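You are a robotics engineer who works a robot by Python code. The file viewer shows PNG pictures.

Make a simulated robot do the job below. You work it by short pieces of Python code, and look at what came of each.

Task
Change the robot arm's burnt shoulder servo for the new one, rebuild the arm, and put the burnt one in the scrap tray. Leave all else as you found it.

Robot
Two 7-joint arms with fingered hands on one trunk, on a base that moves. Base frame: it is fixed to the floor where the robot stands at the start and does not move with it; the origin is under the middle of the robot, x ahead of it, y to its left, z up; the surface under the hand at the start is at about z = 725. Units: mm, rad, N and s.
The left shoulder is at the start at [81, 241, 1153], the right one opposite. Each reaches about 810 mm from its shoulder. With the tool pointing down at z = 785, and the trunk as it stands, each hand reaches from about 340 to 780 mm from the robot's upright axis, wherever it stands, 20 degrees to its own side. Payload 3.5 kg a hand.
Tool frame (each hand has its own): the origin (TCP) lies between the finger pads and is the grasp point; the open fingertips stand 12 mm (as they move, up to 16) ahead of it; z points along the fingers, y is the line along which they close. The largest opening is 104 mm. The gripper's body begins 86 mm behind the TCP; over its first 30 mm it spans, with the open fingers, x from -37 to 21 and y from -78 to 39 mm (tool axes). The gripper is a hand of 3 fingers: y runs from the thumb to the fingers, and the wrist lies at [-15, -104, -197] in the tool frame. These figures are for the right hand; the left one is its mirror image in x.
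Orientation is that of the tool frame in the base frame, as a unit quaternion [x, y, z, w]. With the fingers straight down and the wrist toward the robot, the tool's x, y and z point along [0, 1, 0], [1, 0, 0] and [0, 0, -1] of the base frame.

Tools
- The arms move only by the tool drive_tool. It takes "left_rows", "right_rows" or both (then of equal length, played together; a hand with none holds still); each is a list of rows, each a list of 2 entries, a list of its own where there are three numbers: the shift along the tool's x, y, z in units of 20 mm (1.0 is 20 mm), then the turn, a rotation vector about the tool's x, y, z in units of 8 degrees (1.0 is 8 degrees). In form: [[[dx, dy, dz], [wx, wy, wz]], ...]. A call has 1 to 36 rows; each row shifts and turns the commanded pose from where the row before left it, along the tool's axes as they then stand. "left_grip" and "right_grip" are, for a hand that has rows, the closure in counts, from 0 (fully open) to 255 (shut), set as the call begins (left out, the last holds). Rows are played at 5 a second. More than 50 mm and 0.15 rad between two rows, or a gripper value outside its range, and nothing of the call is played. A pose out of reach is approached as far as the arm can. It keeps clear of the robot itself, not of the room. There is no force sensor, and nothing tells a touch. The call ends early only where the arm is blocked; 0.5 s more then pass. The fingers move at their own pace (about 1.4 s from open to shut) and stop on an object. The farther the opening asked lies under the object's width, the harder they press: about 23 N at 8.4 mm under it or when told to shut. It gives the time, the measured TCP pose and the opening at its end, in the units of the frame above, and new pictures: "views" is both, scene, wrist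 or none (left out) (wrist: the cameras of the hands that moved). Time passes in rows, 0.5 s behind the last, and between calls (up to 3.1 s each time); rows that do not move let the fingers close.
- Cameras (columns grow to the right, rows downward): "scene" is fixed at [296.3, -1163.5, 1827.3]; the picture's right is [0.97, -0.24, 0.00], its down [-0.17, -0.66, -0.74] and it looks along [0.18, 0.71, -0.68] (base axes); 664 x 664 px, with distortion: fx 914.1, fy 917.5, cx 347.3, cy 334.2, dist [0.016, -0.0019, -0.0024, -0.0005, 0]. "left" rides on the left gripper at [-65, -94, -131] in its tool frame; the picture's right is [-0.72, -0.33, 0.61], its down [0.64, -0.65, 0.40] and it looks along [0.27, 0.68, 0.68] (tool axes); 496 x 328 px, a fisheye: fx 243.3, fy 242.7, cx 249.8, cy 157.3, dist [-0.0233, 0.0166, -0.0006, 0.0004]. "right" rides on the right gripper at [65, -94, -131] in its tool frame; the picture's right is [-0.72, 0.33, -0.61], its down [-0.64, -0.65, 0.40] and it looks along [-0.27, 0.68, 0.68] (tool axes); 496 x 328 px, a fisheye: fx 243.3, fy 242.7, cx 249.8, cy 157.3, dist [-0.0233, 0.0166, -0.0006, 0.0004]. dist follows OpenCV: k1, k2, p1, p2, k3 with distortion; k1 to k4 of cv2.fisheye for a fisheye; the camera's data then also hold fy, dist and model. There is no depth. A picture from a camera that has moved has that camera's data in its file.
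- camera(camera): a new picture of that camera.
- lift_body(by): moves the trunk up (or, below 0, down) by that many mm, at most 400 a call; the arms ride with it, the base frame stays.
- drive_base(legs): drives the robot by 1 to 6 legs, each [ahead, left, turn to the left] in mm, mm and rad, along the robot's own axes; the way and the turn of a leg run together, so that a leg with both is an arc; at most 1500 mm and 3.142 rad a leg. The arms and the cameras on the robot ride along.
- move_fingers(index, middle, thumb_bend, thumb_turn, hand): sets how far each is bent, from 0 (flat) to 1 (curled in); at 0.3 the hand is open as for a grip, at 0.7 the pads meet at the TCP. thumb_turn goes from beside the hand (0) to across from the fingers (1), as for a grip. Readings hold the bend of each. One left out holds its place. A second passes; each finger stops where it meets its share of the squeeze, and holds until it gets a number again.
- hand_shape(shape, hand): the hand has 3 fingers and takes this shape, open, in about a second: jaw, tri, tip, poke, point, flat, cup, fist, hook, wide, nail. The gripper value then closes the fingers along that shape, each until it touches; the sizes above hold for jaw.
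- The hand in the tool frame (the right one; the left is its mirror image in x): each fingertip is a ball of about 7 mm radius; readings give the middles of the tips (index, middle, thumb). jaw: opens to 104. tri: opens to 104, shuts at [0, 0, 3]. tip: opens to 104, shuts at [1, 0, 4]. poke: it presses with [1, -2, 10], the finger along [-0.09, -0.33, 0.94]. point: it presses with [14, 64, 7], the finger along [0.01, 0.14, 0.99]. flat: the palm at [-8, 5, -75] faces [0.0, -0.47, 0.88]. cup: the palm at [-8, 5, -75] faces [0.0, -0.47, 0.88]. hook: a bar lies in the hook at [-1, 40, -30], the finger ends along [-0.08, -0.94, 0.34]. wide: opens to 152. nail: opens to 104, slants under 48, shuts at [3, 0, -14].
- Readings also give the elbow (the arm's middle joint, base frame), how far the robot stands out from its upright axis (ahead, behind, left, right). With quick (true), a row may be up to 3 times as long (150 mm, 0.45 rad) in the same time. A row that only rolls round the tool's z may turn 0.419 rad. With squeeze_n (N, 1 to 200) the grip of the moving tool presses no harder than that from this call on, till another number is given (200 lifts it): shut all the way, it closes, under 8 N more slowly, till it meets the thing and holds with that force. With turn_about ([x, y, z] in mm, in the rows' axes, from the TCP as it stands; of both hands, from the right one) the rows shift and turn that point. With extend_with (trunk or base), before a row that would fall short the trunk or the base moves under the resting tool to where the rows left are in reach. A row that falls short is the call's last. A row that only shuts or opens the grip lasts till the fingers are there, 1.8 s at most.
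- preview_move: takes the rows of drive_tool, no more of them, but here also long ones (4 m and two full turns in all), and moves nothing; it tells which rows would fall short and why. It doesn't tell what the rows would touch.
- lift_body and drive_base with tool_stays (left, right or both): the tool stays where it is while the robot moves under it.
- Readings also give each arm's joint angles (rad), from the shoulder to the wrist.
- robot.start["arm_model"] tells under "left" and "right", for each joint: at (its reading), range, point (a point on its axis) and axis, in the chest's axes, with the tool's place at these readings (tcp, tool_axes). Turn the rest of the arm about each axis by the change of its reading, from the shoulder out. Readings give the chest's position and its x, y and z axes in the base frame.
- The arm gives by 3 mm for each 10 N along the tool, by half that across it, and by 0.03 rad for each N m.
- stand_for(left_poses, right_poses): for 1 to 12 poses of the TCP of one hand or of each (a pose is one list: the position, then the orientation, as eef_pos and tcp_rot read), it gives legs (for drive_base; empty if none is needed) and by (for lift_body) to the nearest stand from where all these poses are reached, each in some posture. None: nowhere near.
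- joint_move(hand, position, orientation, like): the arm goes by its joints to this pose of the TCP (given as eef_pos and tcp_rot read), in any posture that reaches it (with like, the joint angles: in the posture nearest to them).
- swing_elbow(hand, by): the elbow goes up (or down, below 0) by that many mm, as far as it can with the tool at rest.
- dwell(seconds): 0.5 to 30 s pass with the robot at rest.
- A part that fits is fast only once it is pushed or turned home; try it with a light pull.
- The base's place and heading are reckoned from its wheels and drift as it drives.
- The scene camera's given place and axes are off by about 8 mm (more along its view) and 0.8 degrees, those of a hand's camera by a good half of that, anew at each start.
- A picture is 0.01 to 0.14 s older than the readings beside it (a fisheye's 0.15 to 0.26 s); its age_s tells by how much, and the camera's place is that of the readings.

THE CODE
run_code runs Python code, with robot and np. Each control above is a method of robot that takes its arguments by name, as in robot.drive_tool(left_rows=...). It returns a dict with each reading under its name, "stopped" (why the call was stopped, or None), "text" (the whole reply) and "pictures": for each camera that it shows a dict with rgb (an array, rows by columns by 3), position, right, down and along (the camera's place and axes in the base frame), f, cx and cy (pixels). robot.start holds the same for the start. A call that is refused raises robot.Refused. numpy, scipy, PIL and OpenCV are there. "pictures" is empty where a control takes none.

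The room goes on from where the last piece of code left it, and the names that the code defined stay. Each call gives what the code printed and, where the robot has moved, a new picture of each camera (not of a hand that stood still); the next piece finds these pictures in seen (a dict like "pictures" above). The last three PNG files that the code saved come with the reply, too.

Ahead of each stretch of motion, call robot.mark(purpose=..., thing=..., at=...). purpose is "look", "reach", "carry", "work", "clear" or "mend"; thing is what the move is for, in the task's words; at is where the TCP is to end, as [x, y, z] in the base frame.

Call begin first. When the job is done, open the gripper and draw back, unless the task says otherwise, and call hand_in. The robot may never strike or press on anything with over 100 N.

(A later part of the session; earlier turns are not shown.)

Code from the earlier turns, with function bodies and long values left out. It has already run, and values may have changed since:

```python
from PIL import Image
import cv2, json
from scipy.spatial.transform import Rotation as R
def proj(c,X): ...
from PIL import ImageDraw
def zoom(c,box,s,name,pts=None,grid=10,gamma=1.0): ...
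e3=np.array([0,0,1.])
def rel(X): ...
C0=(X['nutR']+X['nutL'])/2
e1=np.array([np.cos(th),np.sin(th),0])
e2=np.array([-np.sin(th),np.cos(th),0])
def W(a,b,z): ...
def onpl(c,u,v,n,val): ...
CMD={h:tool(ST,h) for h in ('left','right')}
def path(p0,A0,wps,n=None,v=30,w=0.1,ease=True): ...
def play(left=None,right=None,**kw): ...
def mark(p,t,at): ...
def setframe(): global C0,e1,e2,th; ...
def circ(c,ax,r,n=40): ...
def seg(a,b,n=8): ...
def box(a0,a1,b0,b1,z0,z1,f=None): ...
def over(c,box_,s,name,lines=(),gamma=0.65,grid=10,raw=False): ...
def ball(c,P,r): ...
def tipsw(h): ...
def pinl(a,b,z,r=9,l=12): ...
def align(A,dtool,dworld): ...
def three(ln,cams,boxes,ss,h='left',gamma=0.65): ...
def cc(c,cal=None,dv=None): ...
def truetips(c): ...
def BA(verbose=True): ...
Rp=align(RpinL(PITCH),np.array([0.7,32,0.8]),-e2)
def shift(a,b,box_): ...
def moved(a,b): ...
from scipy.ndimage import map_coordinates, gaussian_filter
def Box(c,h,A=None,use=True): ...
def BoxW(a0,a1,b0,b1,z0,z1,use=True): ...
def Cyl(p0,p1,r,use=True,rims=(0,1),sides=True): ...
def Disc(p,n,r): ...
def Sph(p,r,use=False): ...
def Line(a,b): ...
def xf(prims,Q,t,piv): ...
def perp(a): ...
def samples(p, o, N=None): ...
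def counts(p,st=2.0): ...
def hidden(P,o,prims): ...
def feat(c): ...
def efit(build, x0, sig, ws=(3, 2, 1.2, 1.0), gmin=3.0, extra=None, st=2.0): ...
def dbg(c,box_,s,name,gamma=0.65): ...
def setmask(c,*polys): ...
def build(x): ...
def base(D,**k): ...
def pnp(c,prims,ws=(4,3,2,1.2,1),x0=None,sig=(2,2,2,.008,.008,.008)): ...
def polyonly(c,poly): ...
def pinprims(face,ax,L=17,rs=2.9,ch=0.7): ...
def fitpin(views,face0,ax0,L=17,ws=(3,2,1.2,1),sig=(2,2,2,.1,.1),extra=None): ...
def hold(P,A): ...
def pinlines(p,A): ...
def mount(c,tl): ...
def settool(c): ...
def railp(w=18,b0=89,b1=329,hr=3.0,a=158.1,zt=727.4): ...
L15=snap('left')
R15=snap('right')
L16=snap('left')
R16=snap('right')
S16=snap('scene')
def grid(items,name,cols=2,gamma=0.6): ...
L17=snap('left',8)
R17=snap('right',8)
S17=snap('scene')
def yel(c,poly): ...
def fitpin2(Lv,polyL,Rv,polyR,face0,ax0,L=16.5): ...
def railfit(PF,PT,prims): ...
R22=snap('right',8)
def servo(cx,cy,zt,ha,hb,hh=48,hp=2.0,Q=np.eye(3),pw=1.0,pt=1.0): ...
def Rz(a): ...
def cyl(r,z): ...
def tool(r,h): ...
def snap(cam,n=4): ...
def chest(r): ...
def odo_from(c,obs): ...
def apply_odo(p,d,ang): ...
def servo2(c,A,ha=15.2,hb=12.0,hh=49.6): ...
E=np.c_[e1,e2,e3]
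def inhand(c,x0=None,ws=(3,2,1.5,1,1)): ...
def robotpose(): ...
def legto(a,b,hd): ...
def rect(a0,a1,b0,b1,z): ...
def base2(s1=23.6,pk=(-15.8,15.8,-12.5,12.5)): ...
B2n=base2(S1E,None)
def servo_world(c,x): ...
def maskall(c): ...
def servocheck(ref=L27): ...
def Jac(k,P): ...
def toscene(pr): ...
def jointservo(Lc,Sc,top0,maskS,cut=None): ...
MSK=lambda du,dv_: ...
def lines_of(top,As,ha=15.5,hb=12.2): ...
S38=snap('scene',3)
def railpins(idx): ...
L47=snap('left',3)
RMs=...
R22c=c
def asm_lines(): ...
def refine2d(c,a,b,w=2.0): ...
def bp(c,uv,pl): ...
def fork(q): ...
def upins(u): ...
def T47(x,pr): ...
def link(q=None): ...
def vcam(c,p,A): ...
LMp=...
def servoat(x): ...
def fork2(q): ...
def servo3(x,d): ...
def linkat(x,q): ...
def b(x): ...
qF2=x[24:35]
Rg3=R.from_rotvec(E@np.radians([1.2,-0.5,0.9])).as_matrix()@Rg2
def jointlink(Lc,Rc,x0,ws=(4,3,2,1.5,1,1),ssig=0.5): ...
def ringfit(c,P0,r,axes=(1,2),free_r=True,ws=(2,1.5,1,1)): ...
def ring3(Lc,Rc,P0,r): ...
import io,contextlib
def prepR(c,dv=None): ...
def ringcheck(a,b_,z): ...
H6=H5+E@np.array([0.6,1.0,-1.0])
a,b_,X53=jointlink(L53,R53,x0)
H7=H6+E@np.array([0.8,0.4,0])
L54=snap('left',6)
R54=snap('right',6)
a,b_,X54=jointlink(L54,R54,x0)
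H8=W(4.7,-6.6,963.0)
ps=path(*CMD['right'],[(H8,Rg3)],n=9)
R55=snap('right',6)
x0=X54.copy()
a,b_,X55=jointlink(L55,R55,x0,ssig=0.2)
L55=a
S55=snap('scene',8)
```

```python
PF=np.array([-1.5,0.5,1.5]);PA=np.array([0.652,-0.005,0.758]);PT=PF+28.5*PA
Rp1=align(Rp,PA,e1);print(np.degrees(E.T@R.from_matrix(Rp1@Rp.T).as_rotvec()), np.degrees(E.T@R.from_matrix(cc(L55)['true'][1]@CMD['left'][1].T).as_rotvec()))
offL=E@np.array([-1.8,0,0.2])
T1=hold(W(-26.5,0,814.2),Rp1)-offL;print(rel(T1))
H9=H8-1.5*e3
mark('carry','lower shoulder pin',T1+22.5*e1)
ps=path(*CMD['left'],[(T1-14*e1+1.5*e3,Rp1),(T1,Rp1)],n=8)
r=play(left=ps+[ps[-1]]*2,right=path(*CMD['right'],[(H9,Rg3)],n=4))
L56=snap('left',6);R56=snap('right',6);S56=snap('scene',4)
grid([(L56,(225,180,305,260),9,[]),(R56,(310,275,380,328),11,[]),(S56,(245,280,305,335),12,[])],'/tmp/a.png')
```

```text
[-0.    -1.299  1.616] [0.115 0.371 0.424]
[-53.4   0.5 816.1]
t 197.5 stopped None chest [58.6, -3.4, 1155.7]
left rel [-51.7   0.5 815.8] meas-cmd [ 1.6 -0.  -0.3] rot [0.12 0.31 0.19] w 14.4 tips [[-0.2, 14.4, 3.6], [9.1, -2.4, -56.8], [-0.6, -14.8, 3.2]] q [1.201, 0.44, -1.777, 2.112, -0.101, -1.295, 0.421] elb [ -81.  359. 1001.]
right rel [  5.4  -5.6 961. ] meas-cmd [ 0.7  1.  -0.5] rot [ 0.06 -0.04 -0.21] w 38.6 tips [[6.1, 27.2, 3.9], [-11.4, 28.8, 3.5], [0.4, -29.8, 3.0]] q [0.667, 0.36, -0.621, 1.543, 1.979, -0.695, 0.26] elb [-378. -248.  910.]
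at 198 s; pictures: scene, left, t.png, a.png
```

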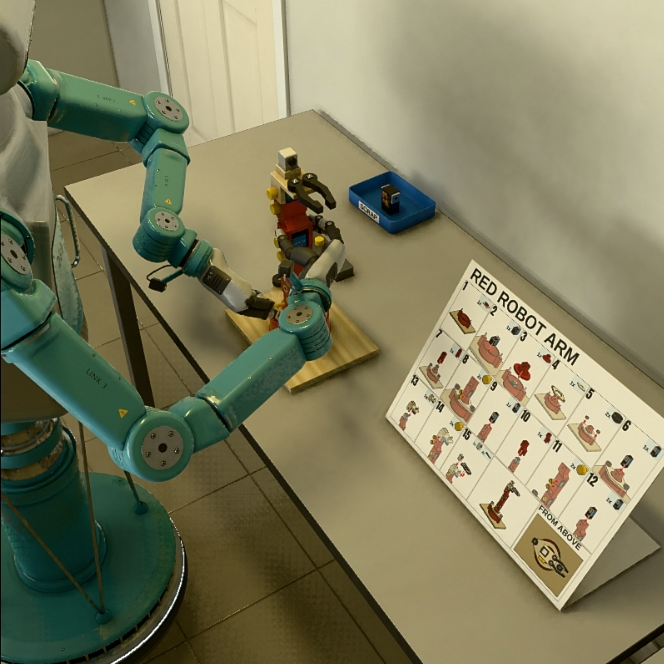

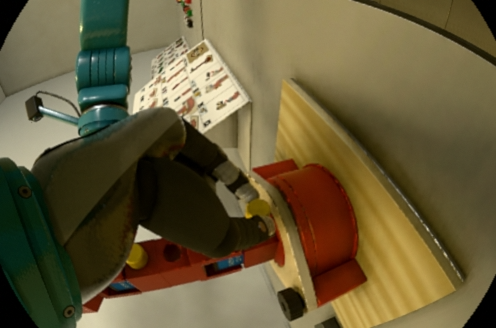

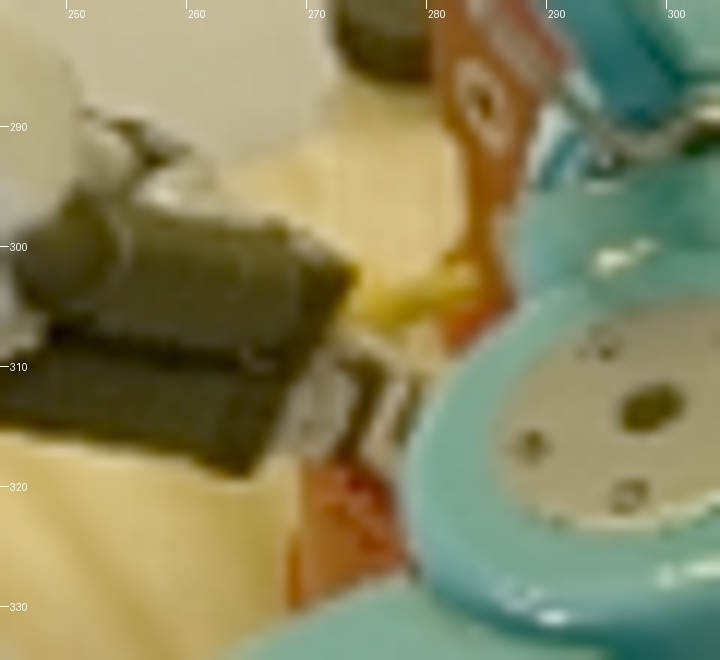

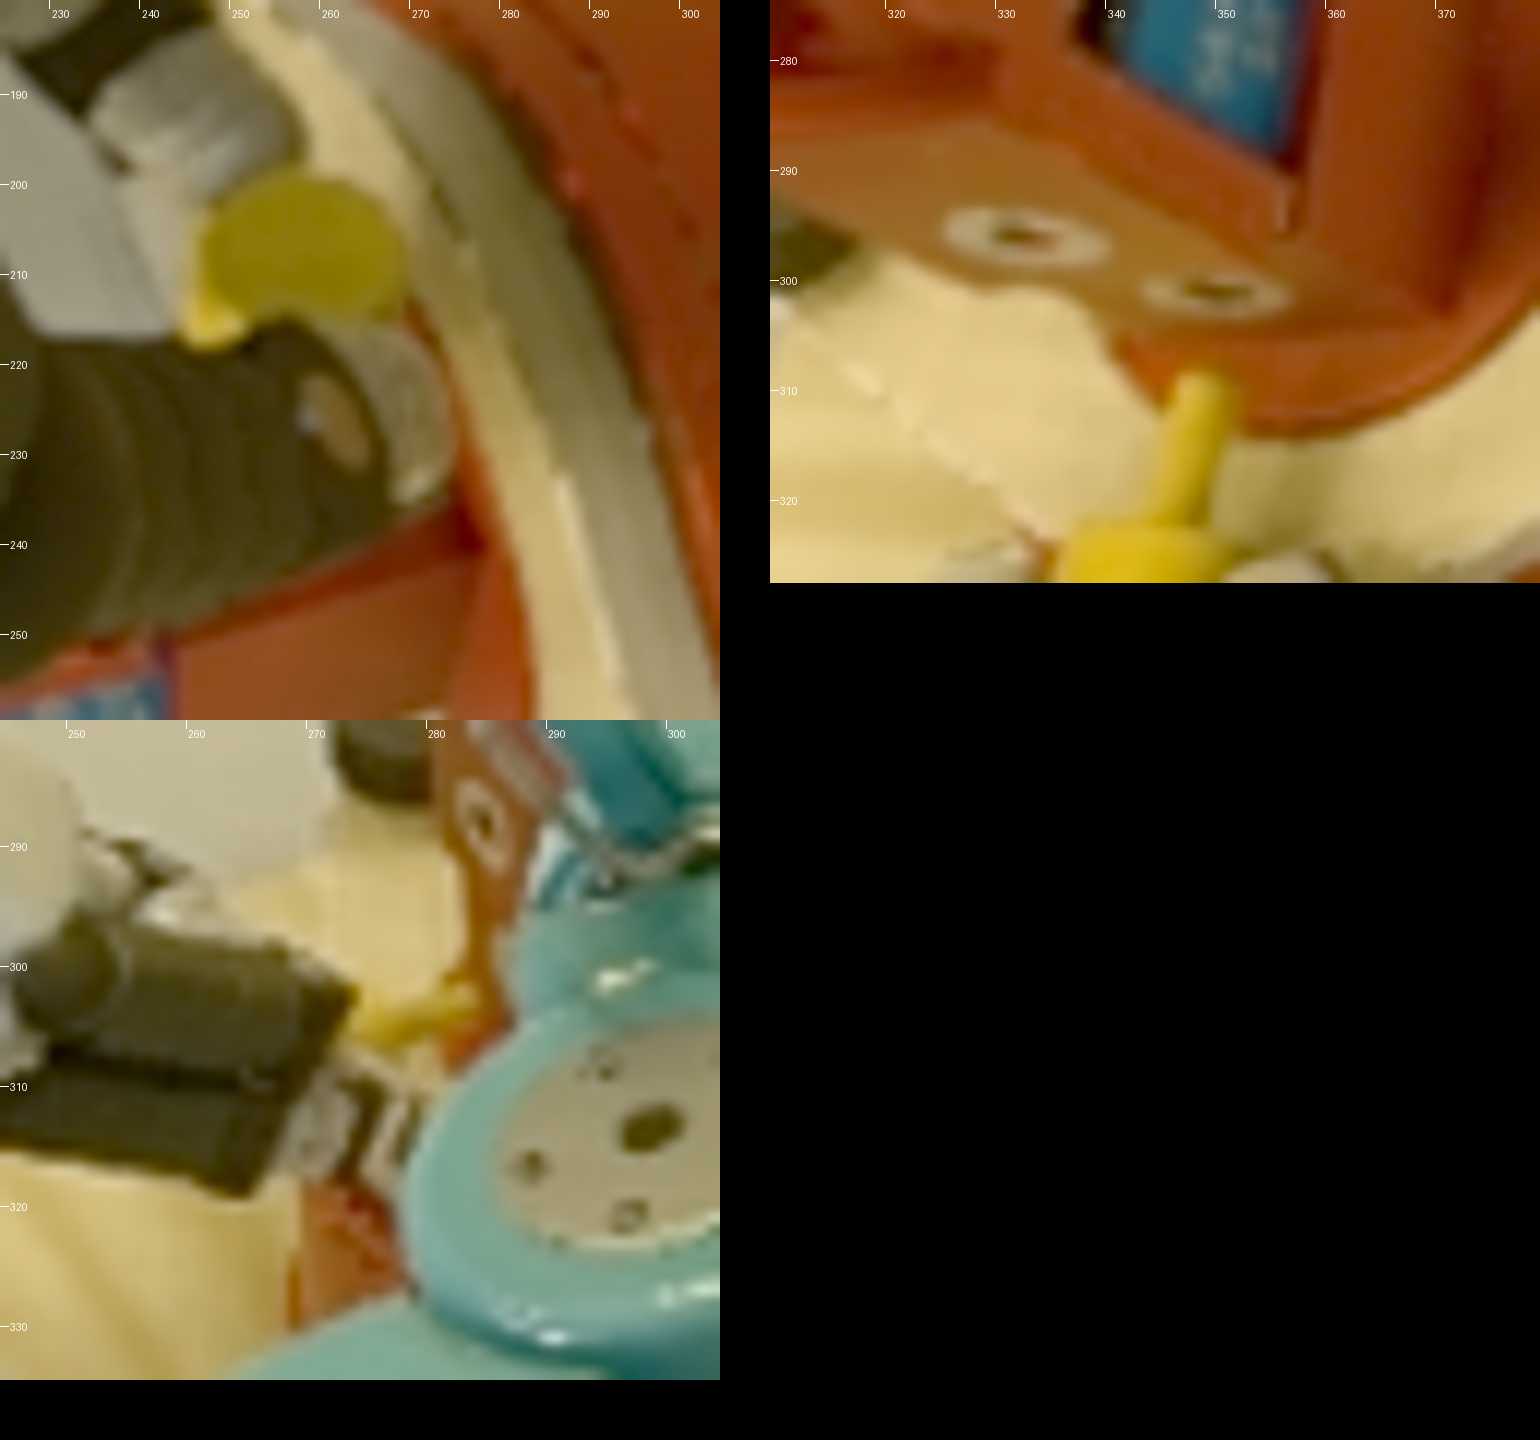

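```python
def quiet(f,*a,**k):
    with contextlib.redirect_stdout(io.StringIO()): return f(*a,**k)
BA=B2n+linkat(np.r_[-0.3,-0.25,0.4,0,0,-0.012],qF2)
def prep2(Lc,Rc,dl=None,dr=None,BA_=None):
    a=dict(Lc);setmask(a,LMp);b_=dict(Rc);setmask(b_,*RMs,[(325,304),(365,305),(375,328),(315,328)])
    quiet(pnp,a,BA_ or BA,ws=(3,2,1.5,1,1),x0=X55[:6] if dl is None else dl);quiet(pnp,b_,BA_ or BA,ws=(3,2,1.5,1,1),x0=X55[6:12] if dr is None else dr)
    print('L true',rel(cc(a)['true'][0]),'R true',rel(cc(b_)['true'][0]));return a,b_
a,b_=prep2(L56,R56)
polyL=[(243,204),(252,198),(258,196),(266,198),(272,204),(271,214),(262,214),(252,213),(249,219),(242,219)]
def pin3(a,b_,polyR,tip0,Sc=None,polyS=None,ax0=e1,L=16.5,polyL=polyL,show_=True):
    La=yel(a,polyL);Ra=polyonly(b_,polyR);kL=cc(a);kR=cc(b_)
    Ra['feat']=[gaussian_filter(b_['rgb'][...,i].astype(float),0.5)*w for i,w in ((1,0.7),(2,1.3))]
    def pose(x):
        ax=ax0+x[3]*e2+x[4]*e3;ax/=np.linalg.norm(ax);f=tip0-(12+L)*ax0+E@x[:3];return f,ax
    def pr(f,ax): return [Disc(f,-ax,8.4),Cyl(f+0.7*ax,f+12*ax,8.9,rims=(1,)),Cyl(f+12*ax,f+(12+L-0.3)*ax,2.85,rims=(1,))]
    def b(x):
        f,ax=pose(x);o=[(La,kL,pr(f,ax)),(Ra,kR,pr(f,ax))]
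        return o
    x,sd=efit(b,np.zeros(5),[2,2,2,.05,.05],ws=(3,2.5,2,1.5,1,1),st=0.6);f,ax=pose(x);tip=f+(12+L)*ax
    p,A=kL['true']
    print('face',np.round(E.T@(f-C0),2),'tip',np.round(E.T@(tip-C0),2),'ax deg e2,e3',np.degrees(x[3:5]).round(1),'sd',sd[:3].round(2),np.degrees(sd[3:]).round(1),'tool',A.T@(f-p),A.T@ax)
    if show_:
        La2=dict(a);La2['dbg']=La['dbg'];Ra2=dict(b_);Ra2['dbg']=Ra['dbg'];dbg(La2,(235,190,280,230),16,'/tmp/l.png');dbg(Ra2,(320,288,370,328),16,'/tmp/r.png')
        i1,i2=Image.open('/tmp/l.png'),Image.open('/tmp/r.png');o=Image.new('RGB',(i1.width+i2.width,640));o.paste(i1,(0,0));o.paste(i2,(i1.width,0));o.save('/tmp/a.png')
    return f,ax,tip
f,ax,tip=pin3(a,b_,[(342,306),(355,306),(353,321),(351,328),(332,328),(334,319)],W(-27,0,814))
P,uv,r1=ringfit(b_,W(-20.3,0,814.2),7,axes=(0,2));print(rel(P),uv)
```

```text
L true [-55.7   0.8 815.6] R true [  2.7  -1.7 959.5]
left n 57 mad 0.24; right n 74 mad 0.13; 
face [-55.75   2.17 812.07] tip [-27.38   2.06 809.32] ax deg e2,e3 [-0.2 -5.5] sd [0.15 0.22 0.13] [1.  1.1] tool [-2.712 -1.351  2.329] [0.577 0.007 0.817]
[-20.9   0.  814.6] [349.886 301.6  ]
at 198 s; pictures: l.png, r.png, a.png
```

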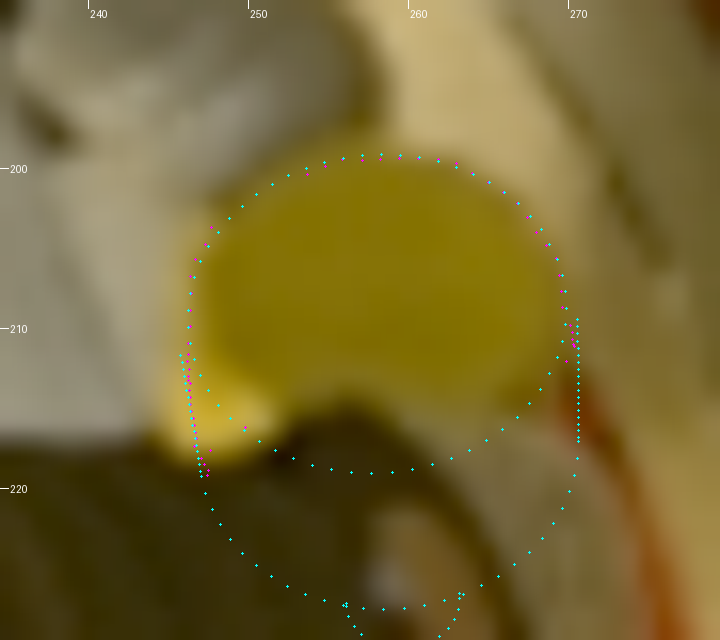

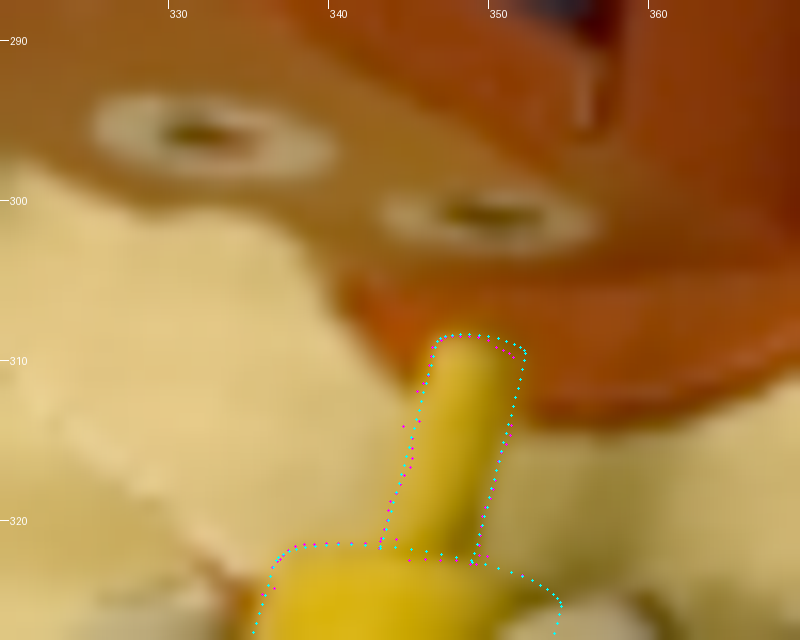

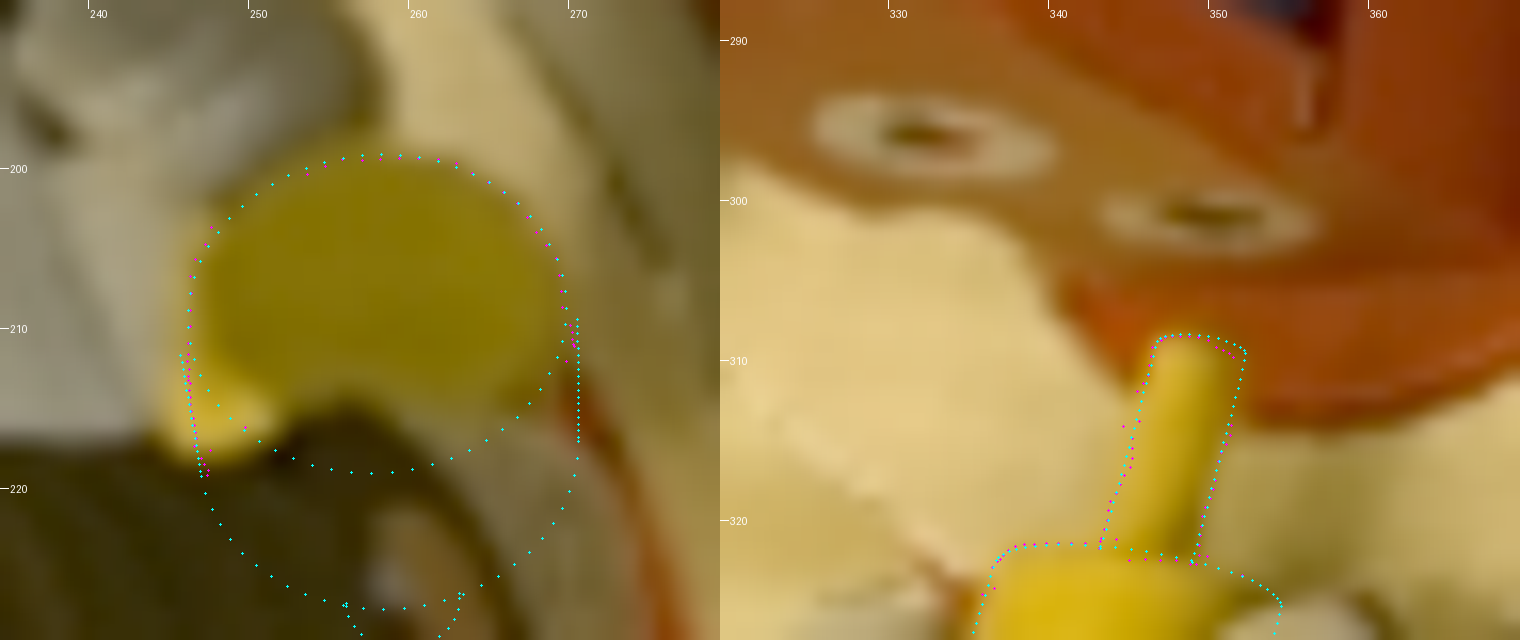

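```python
def pin3(a,b_,polyR,tip0,ax0=e1,L=16.5,polyL=polyL,name='/tmp/a.png',rf=7.9,asig=.06,ws=(2.5,2,1.5,1,1)):
    La=polyonly(a,polyL);La.pop('feat',None);Ra=polyonly(b_,polyR);kL=cc(a);kR=cc(b_)
    im=a['rgb'].astype(float);La['feat']=[gaussian_filter(np.sqrt(im[...,i]/255)*255,0.4)*w for i,w in ((0,0.7),(1,0.7),(2,1.2))]
    Ra['feat']=[gaussian_filter(b_['rgb'][...,i].astype(float),0.5)*w for i,w in ((1,0.7),(2,1.3))]
    def pose(x):
        ax=ax0+x[3]*e2+x[4]*e3;ax/=np.linalg.norm(ax);f=tip0-(12+L)*ax0+E@x[:3];return f,ax
    def pr(f,ax): return [Cyl(f+0.9*ax,f+12*ax,8.9,rims=(0,1)),Cyl(f+12*ax,f+(12+L-0.3)*ax,2.85,rims=(1,))]
    def b(x):
        f,ax=pose(x);return [(La,kL,pr(f,ax)),(Ra,kR,pr(f,ax))]
    x,sd=efit(b,np.zeros(5),[2,2,2,asig,asig],ws=ws,st=0.6);f,ax=pose(x);tip=f+(12+L)*ax
    p,A=kL['true']
    print('face',np.round(E.T@(f-C0),2),'tip',np.round(E.T@(tip-C0),2),'ax deg e2,e3',np.degrees([ax@e2,ax@e3]).round(1),'sd',sd[:3].round(2),np.degrees(sd[3:]).round(1),'tool',A.T@(f-p),A.T@ax)
    La2=dict(a);La2['dbg']=La['dbg'];Ra2=dict(b_);Ra2['dbg']=Ra['dbg'];dbg(La2,(235,190,280,230),16,'/tmp/l.png');dbg(Ra2,(315,288,365,328),16,'/tmp/r.png')
    i1,i2=Image.open('/tmp/l.png'),Image.open('/tmp/r.png');o=Image.new('RGB',(i1.width+i2.width,640));o.paste(i1,(0,0));o.paste(i2,(i1.width,0));o.save(name)
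    import os;os.remove('/tmp/l.png');os.remove('/tmp/r.png')
    return f,ax,tip
polyL=[(241,204),(251,199),(258,196),(266,198),(272,204),(271,214),(262,213),(252,213),(250,216),(241,216)]
f,ax,tip=pin3(a,b_,[(342,306),(355,306),(353,321),(351,328),(332,328),(334,319)],W(-27,0,814),polyL=polyL)
a6,b6=prep2(L16,R16,dl=np.zeros(6),dr=R22c['dv'])
pin3(a6,b6,[(339,301),(352,301),(350,313),(348,322),(330,322),(332,312)],W(-18.5,0,814),polyL=polyL,name='/tmp/b.png')
a7,b7=prep2(L17,R17,dl=np.zeros(6),dr=R22c['dv'])
pin3(a7,b7,[(336,307),(350,307),(348,322),(346,328),(328,328),(330,320)],W(-29,0,814),polyL=polyL,name='/tmp/c.png');
```

```text
left n 39 mad 0.18; right n 76 mad 0.18; 
face [-56.53   0.27 814.67] tip [-28.17   0.44 811.85] ax deg e2,e3 [ 0.3 -5.7] sd [0.16 0.27 0.16] [1.1 1.2] tool [-1.243  0.533  0.028] [ 0.574 -0.002  0.819]
L true [-43.4   0.6 816.7] R true [  2.7  -1.2 959.1]
left n 43 mad 0.25; right n 53 mad 0.20; 
face [-47.18   0.45 814.63] tip [-18.74   1.83 815.95] ax deg e2,e3 [2.8 2.7] sd [0.37 0.22 0.17] [1.1 1.1] tool [-4.065  0.23  -1.428] [ 0.694 -0.08   0.715]
L true [-56.1  -0.5 817.3] R true [  2.6  -1.2 958.8]
left n 45 mad 0.30; right n 76 mad 0.19; 
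face [-57.57   0.67 814.57] tip [-29.21   1.09 811.73] ax deg e2,e3 [ 0.9 -5.7] sd [0.15 0.24 0.14] [1.1 1.2] tool [-3.063 -1.137  0.67 ] [ 0.587 -0.045  0.808]
at 198 s; pictures: a.png, b.png, c.png
```

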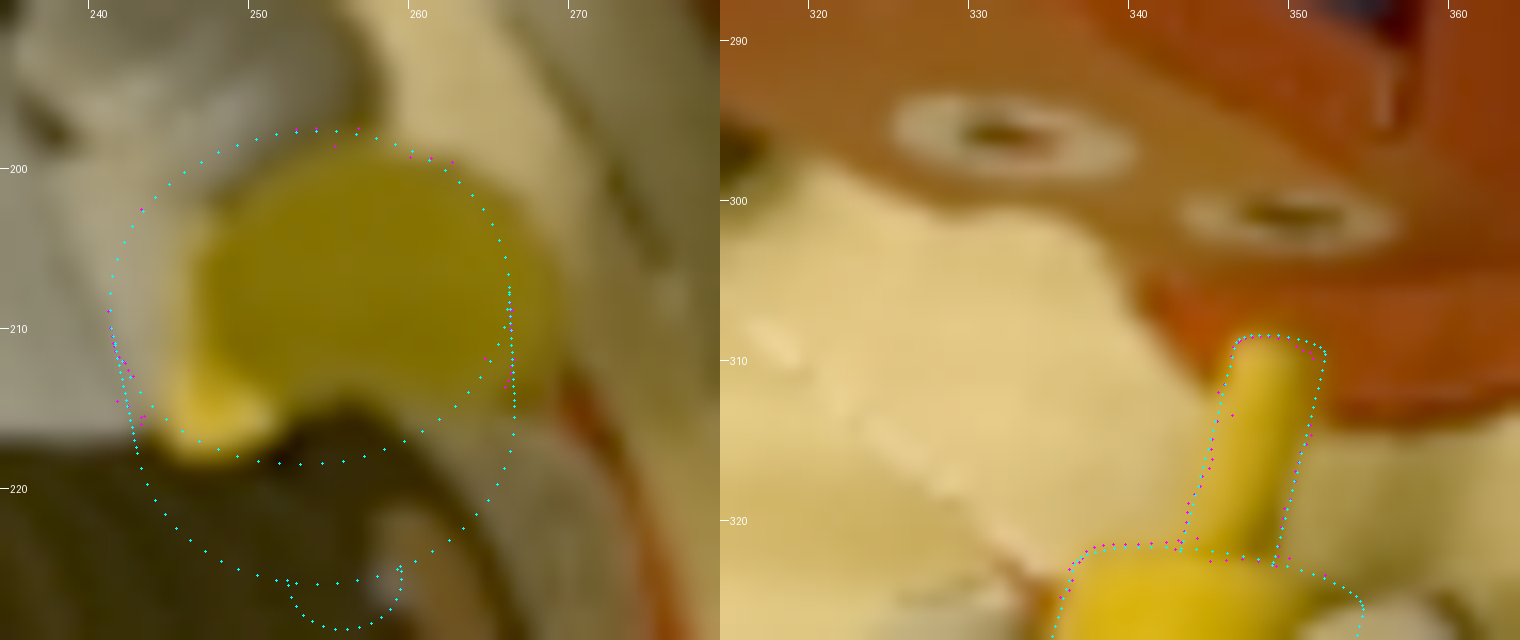

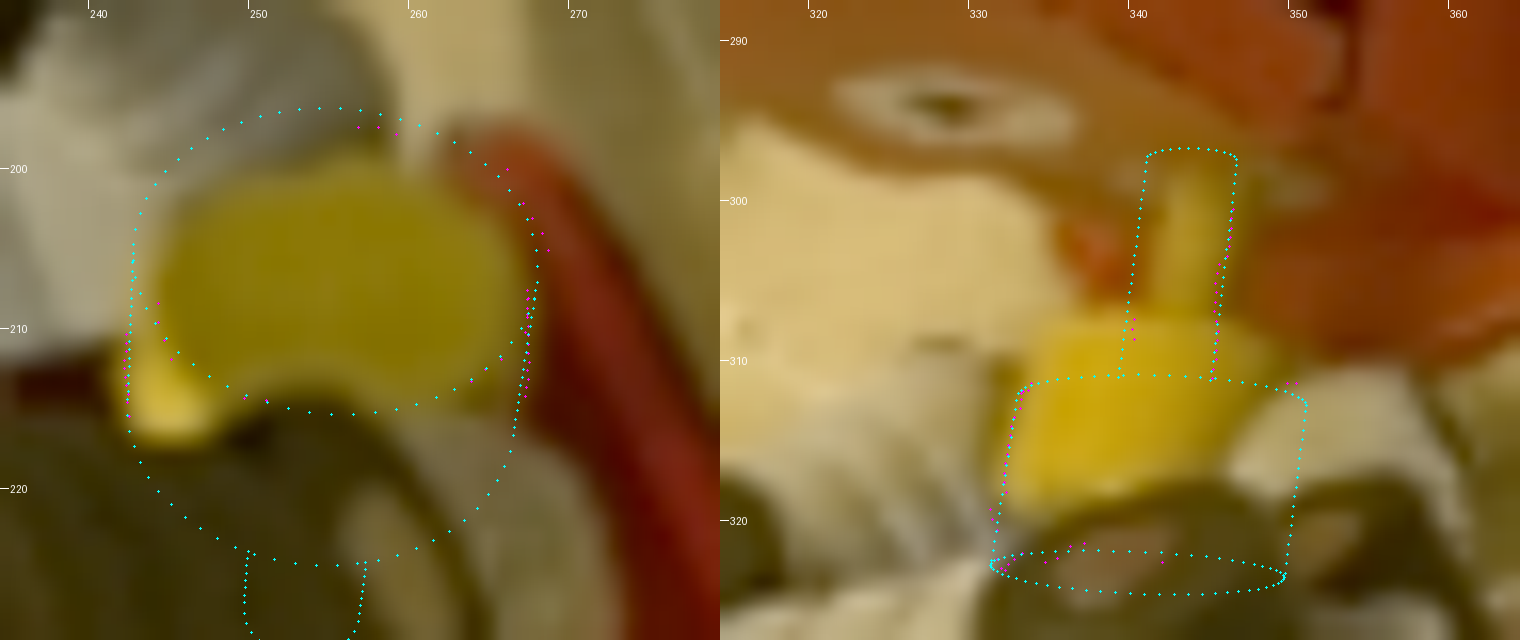

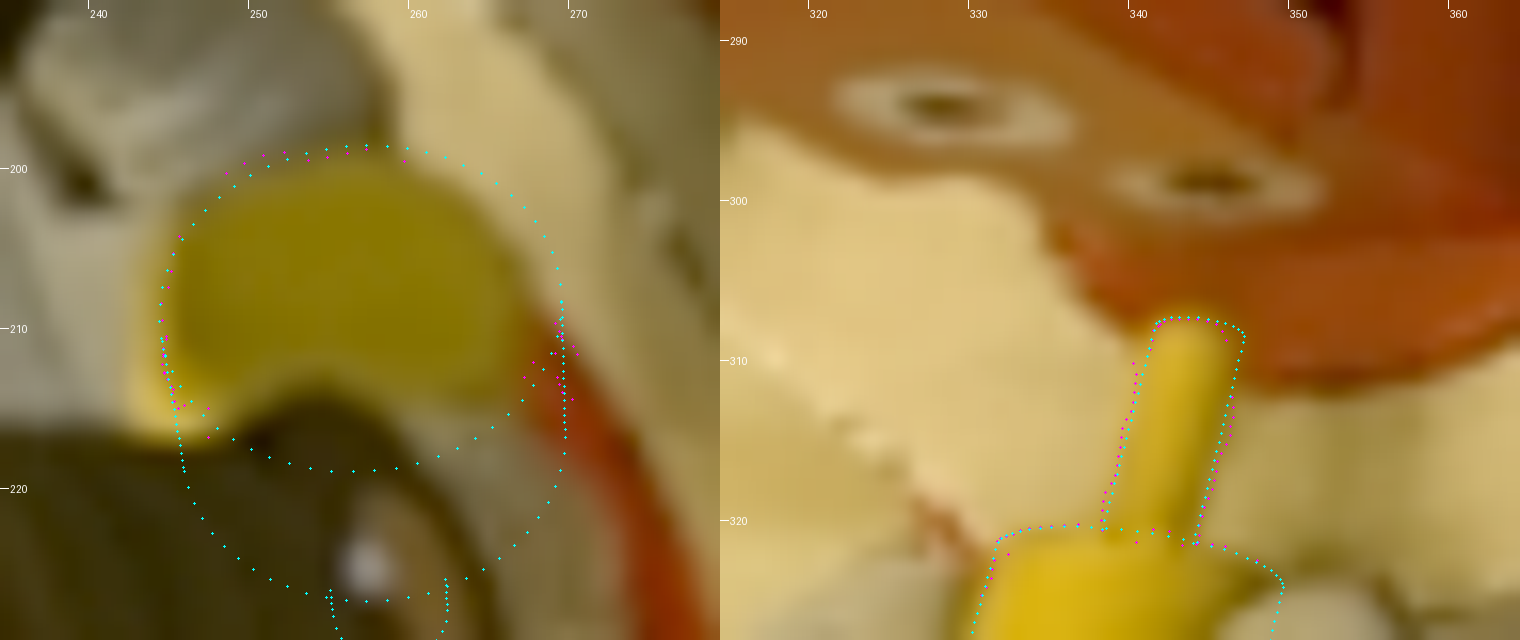

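```python
def cam_as(c,k):
    # picture c (pin fixed in hand) seen with camera k
    d=dict(c);d.pop('feat',None);return d
def pinprims3(f,ax,L=16.5,rh=9.0,rs=2.9,ch=0.8): return [Cyl(f+ch*ax,f+12*ax,rh,rims=(0,1)),Cyl(f+12*ax,f+(12+L-0.3)*ax,rs,rims=(1,))]
def blue(c,poly):
    d=polyonly(c,poly);im=c['rgb'].astype(float);d['feat']=[gaussian_filter(im[...,0]+im[...,1]-2*im[...,2],0.4)*0.6];return d
outl=[(241,205),(247,207),(247,217),(241,217)]
def outline(c):
    m=np.ones(c['rgb'].shape[:2],np.uint8);cv2.fillPoly(m,[np.int32([(241,205),(246,201),(252,197),(262,195),(273,203),(273,215),(266,215),(266,206),(258,202),(248,207),(246,217),(241,217)])],0)
    d=dict(c);d['mask']=m>0;im=c['rgb'].astype(float);d['feat']=[gaussian_filter(im[...,0]+im[...,1]-2*im[...,2],0.4)*0.6];return d
def pin4(a,b_,polyR,face0,ax0,Lref,name='/tmp/a.png',Sc=None,polyS=None,asig=.06,ws=(2,1.5,1,1),rbox=(320,288,370,328)):
    La=outline(Lref);Ra=polyonly(b_,polyR);kL=cc(a);kR=cc(b_)
    Ra['feat']=[gaussian_filter(b_['rgb'][...,i].astype(float),0.5)*w for i,w in ((1,0.7),(2,1.3))]
    if Sc is not None: Sa=blue(Sc,polyS);kS=cc(Sc)
    def pose(x):
        ax=ax0+x[3]*e2+x[4]*e3;ax/=np.linalg.norm(ax);return face0+E@x[:3],ax
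    def b(x):
        f,ax=pose(x);o=[(La,kL,pinprims3(f,ax,rh=9+x[5])),(Ra,kR,pinprims3(f,ax))]
        if Sc is not None: o.append((Sa,kS,toscene(pinprims3(f,ax))))
        return o
    x,sd=efit(b,np.zeros(6),[2,2,2,asig,asig,.3],ws=ws,st=0.6);f,ax=pose(x);tip=f+28.5*ax
    p,A=kL['true']
    print('face',np.round(E.T@(f-C0),2),'tip',np.round(E.T@(tip-C0),2),'ax deg e2,e3',np.degrees([ax@e2,ax@e3]).round(1),'sd',sd[:3].round(2),np.degrees(sd[3:5]).round(1),'dr',x[5].round(2),'tool',A.T@(f-p),A.T@ax)
    ims=[]
    for c,d,bx in ((Lref,La,(235,190,280,230)),(b_,Ra,rbox)):
        q=dict(c);q['dbg']=d['dbg'];dbg(q,bx,16,name);ims.append(Image.open(name).copy())
    o=Image.new('RGB',(sum(i.width for i in ims),640));o.paste(ims[0],(0,0));o.paste(ims[1],(ims[0].width,0));o.save(name)
    return f,ax,tip
pR=[(342,306),(355,306),(353,321),(351,328),(332,328),(334,319)]
p,A=cc(a)['true']
for d2,d3 in ((0,0),(-.06,0.02),(0,-.07)):
    ax0=e1+d2*e2+d3*e3;ax0/=np.linalg.norm(ax0)
    f,ax,tip=pin4(a,b_,pR,W(-55.8,1.2,813),ax0,L47,name='/tmp/a.png' if d2<0 else '/tmp/b.png')
kR=cc(b_);print('e1 dir in right',proj(kR,np.array([W(-44,0,814),W(-27,0,814),W(-20.3,0,814.2)])),[ (proj(kR,np.array([W(-27,0,814)+d]))-proj(kR,np.array([W(-27,0,814)])))[0] for d in (e1,e2,e3)])
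```

```text
left n 66 mad 0.10; right n 74 mad 0.17; 
face [-56.02   1.72 812.97] tip [-27.63   1.16 810.53] ax deg e2,e3 [-1.1 -4.9] sd [0.16 0.19 0.12] [0.9 1.1] dr 0.15 tool [-2.199 -0.914  1.534] [0.585 0.023 0.81 ]
left n 68 mad 0.10; right n 76 mad 0.19; 
face [-55.99   1.72 812.94] tip [-27.58   0.97 810.79] ax deg e2,e3 [-1.5 -4.3] sd [0.17 0.19 0.12] [0.9 1.1] dr 0.13 tool [-2.2   -0.914  1.579] [0.594 0.03  0.804]
left n 66 mad 0.10; right n 76 mad 0.11; 
face [-56.05   1.74 813.01] tip [-27.68   1.38 810.23] ax deg e2,e3 [-0.7 -5.6] sd [0.15 0.19 0.11] [0.9 1. ] dr 0.16 tool [-2.185 -0.93   1.485] [0.576 0.017 0.818]
e1 dir in right [[345.745 323.792]
 [349.106 307.482]
 [350.201 301.131]] [array([ 0.183, -0.945]), array([-0.86 ,  0.055]), array([-0.52 , -0.251])]
at 198 s; pictures: a.png, b.png
```

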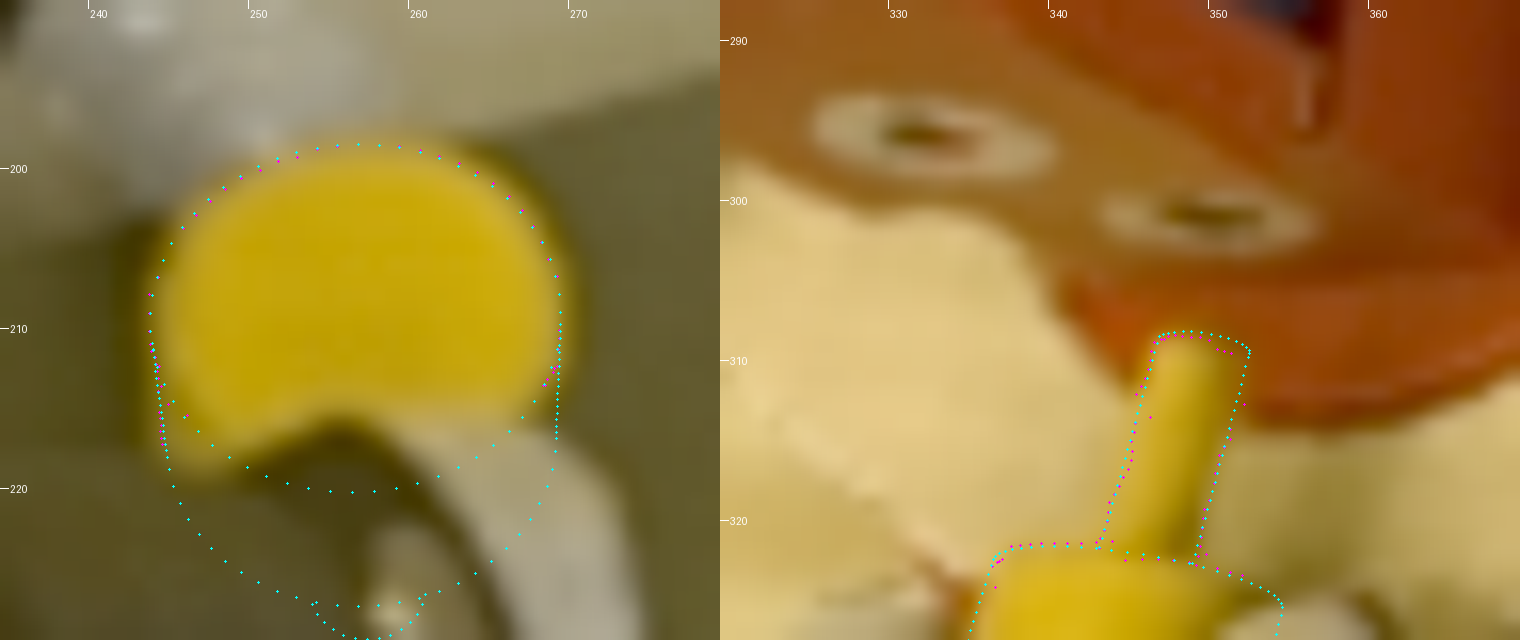

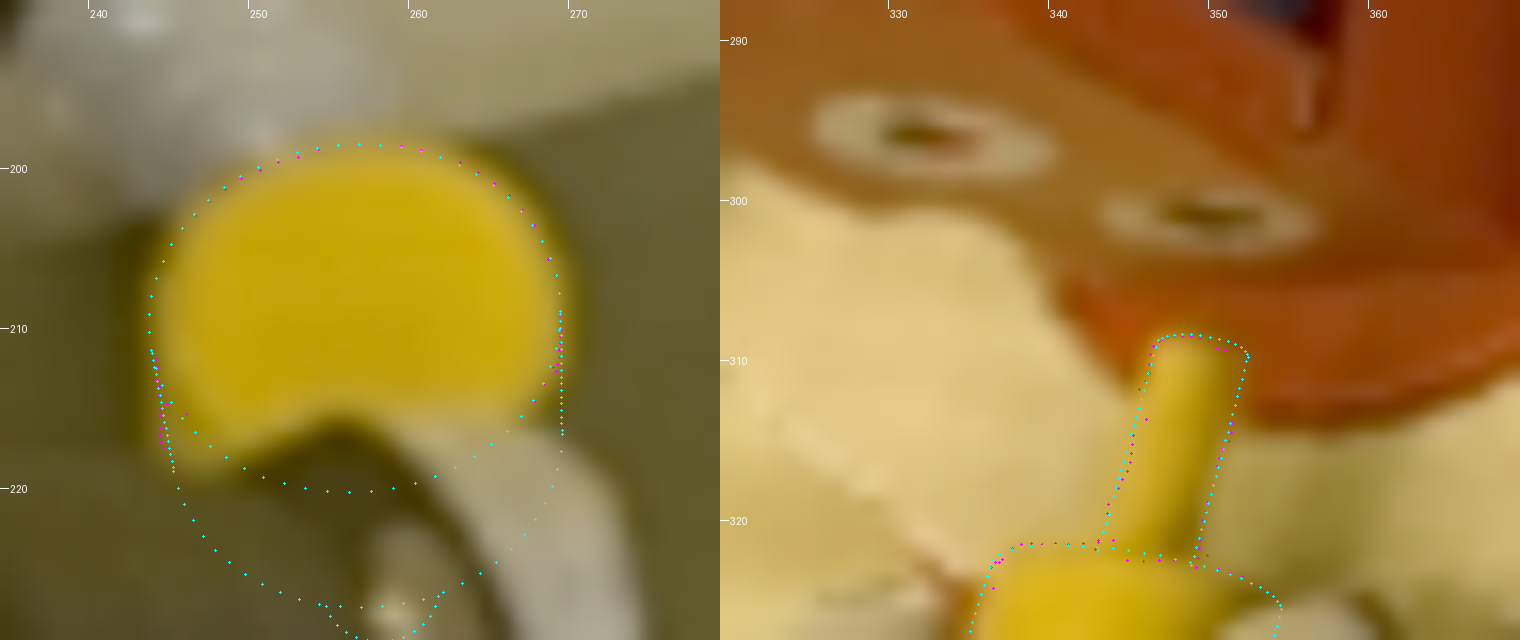

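```python
def ov(c,k,prims,bx,s,gamma=0.65):
    zoom(c,bx,s,'/tmp/t.png',gamma=gamma);im=Image.open('/tmp/t.png').copy();d=ImageDraw.Draw(im)
    for p in prims:
        if not p['use']: continue
        P,T,V=samples(p,k['position'],counts(p,0.5));ok=V&~hidden(P,k['position'],prims)
        for x,y in (proj(k,P[ok])+.5-bx[:2])*s: d.ellipse([x-1,y-1,x+1,y+1],fill=(0,255,255))
    return im
def tile(ims,name,cols=2):
    w=max(i.width for i in ims);h=max(i.height for i in ims);o=Image.new('RGB',(w*cols,h*((len(ims)+cols-1)//cols)))
    for k,i in enumerate(ims): o.paste(i,(w*(k%cols),h*(k//cols)))
    o.save(name)
a5,b5=prep2(L15,R15,dl=np.zeros(6),dr=R22c['dv'])
HO=W(-20.3,0,814.2);ims=[]
for a_,uv,e1f in ((a5,(254.7,208.3),-31.8),(a6,(254.2,208.3),-44),(a,(256.6,208.8),-56)):
    f=onpl(a_,*uv,e1,e1f+0.8);ax=(HO-f)/np.linalg.norm(HO-f)
    if a_ is a: ax=e1-0.03*e2-0.07*e3
    f=f-0.8*ax;print(rel(f),np.degrees([ax@e2,ax@e3]))
    ims.append(ov(a_,cc(a_),pinprims3(f,ax),(237,193,275,225),18))
    ims.append(ov(a_,cc(a_),[],(237,193,275,225),18))
tile(ims,'/tmp/a.png')
grid([(S16,(262,285,297,315),18,[]),(S17,(262,285,297,315),18,[]),(S56,(262,285,297,315),18,[]),(S38,(262,285,297,315),18,[])],'/tmp/b.png',gamma=1.0)
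```

```text
L true [-31.4  -0.7 816.5] R true [  2.3  -1.4 959.1]
[-31.8  -0.9 815. ] [ 4.516 -3.742]
[-44.    0.4 815.6] [-1.003 -3.286]
[-56.    1.4 812.9] [-1.719 -4.011]
at 198 s; pictures: a.png, t.png, b.png
```

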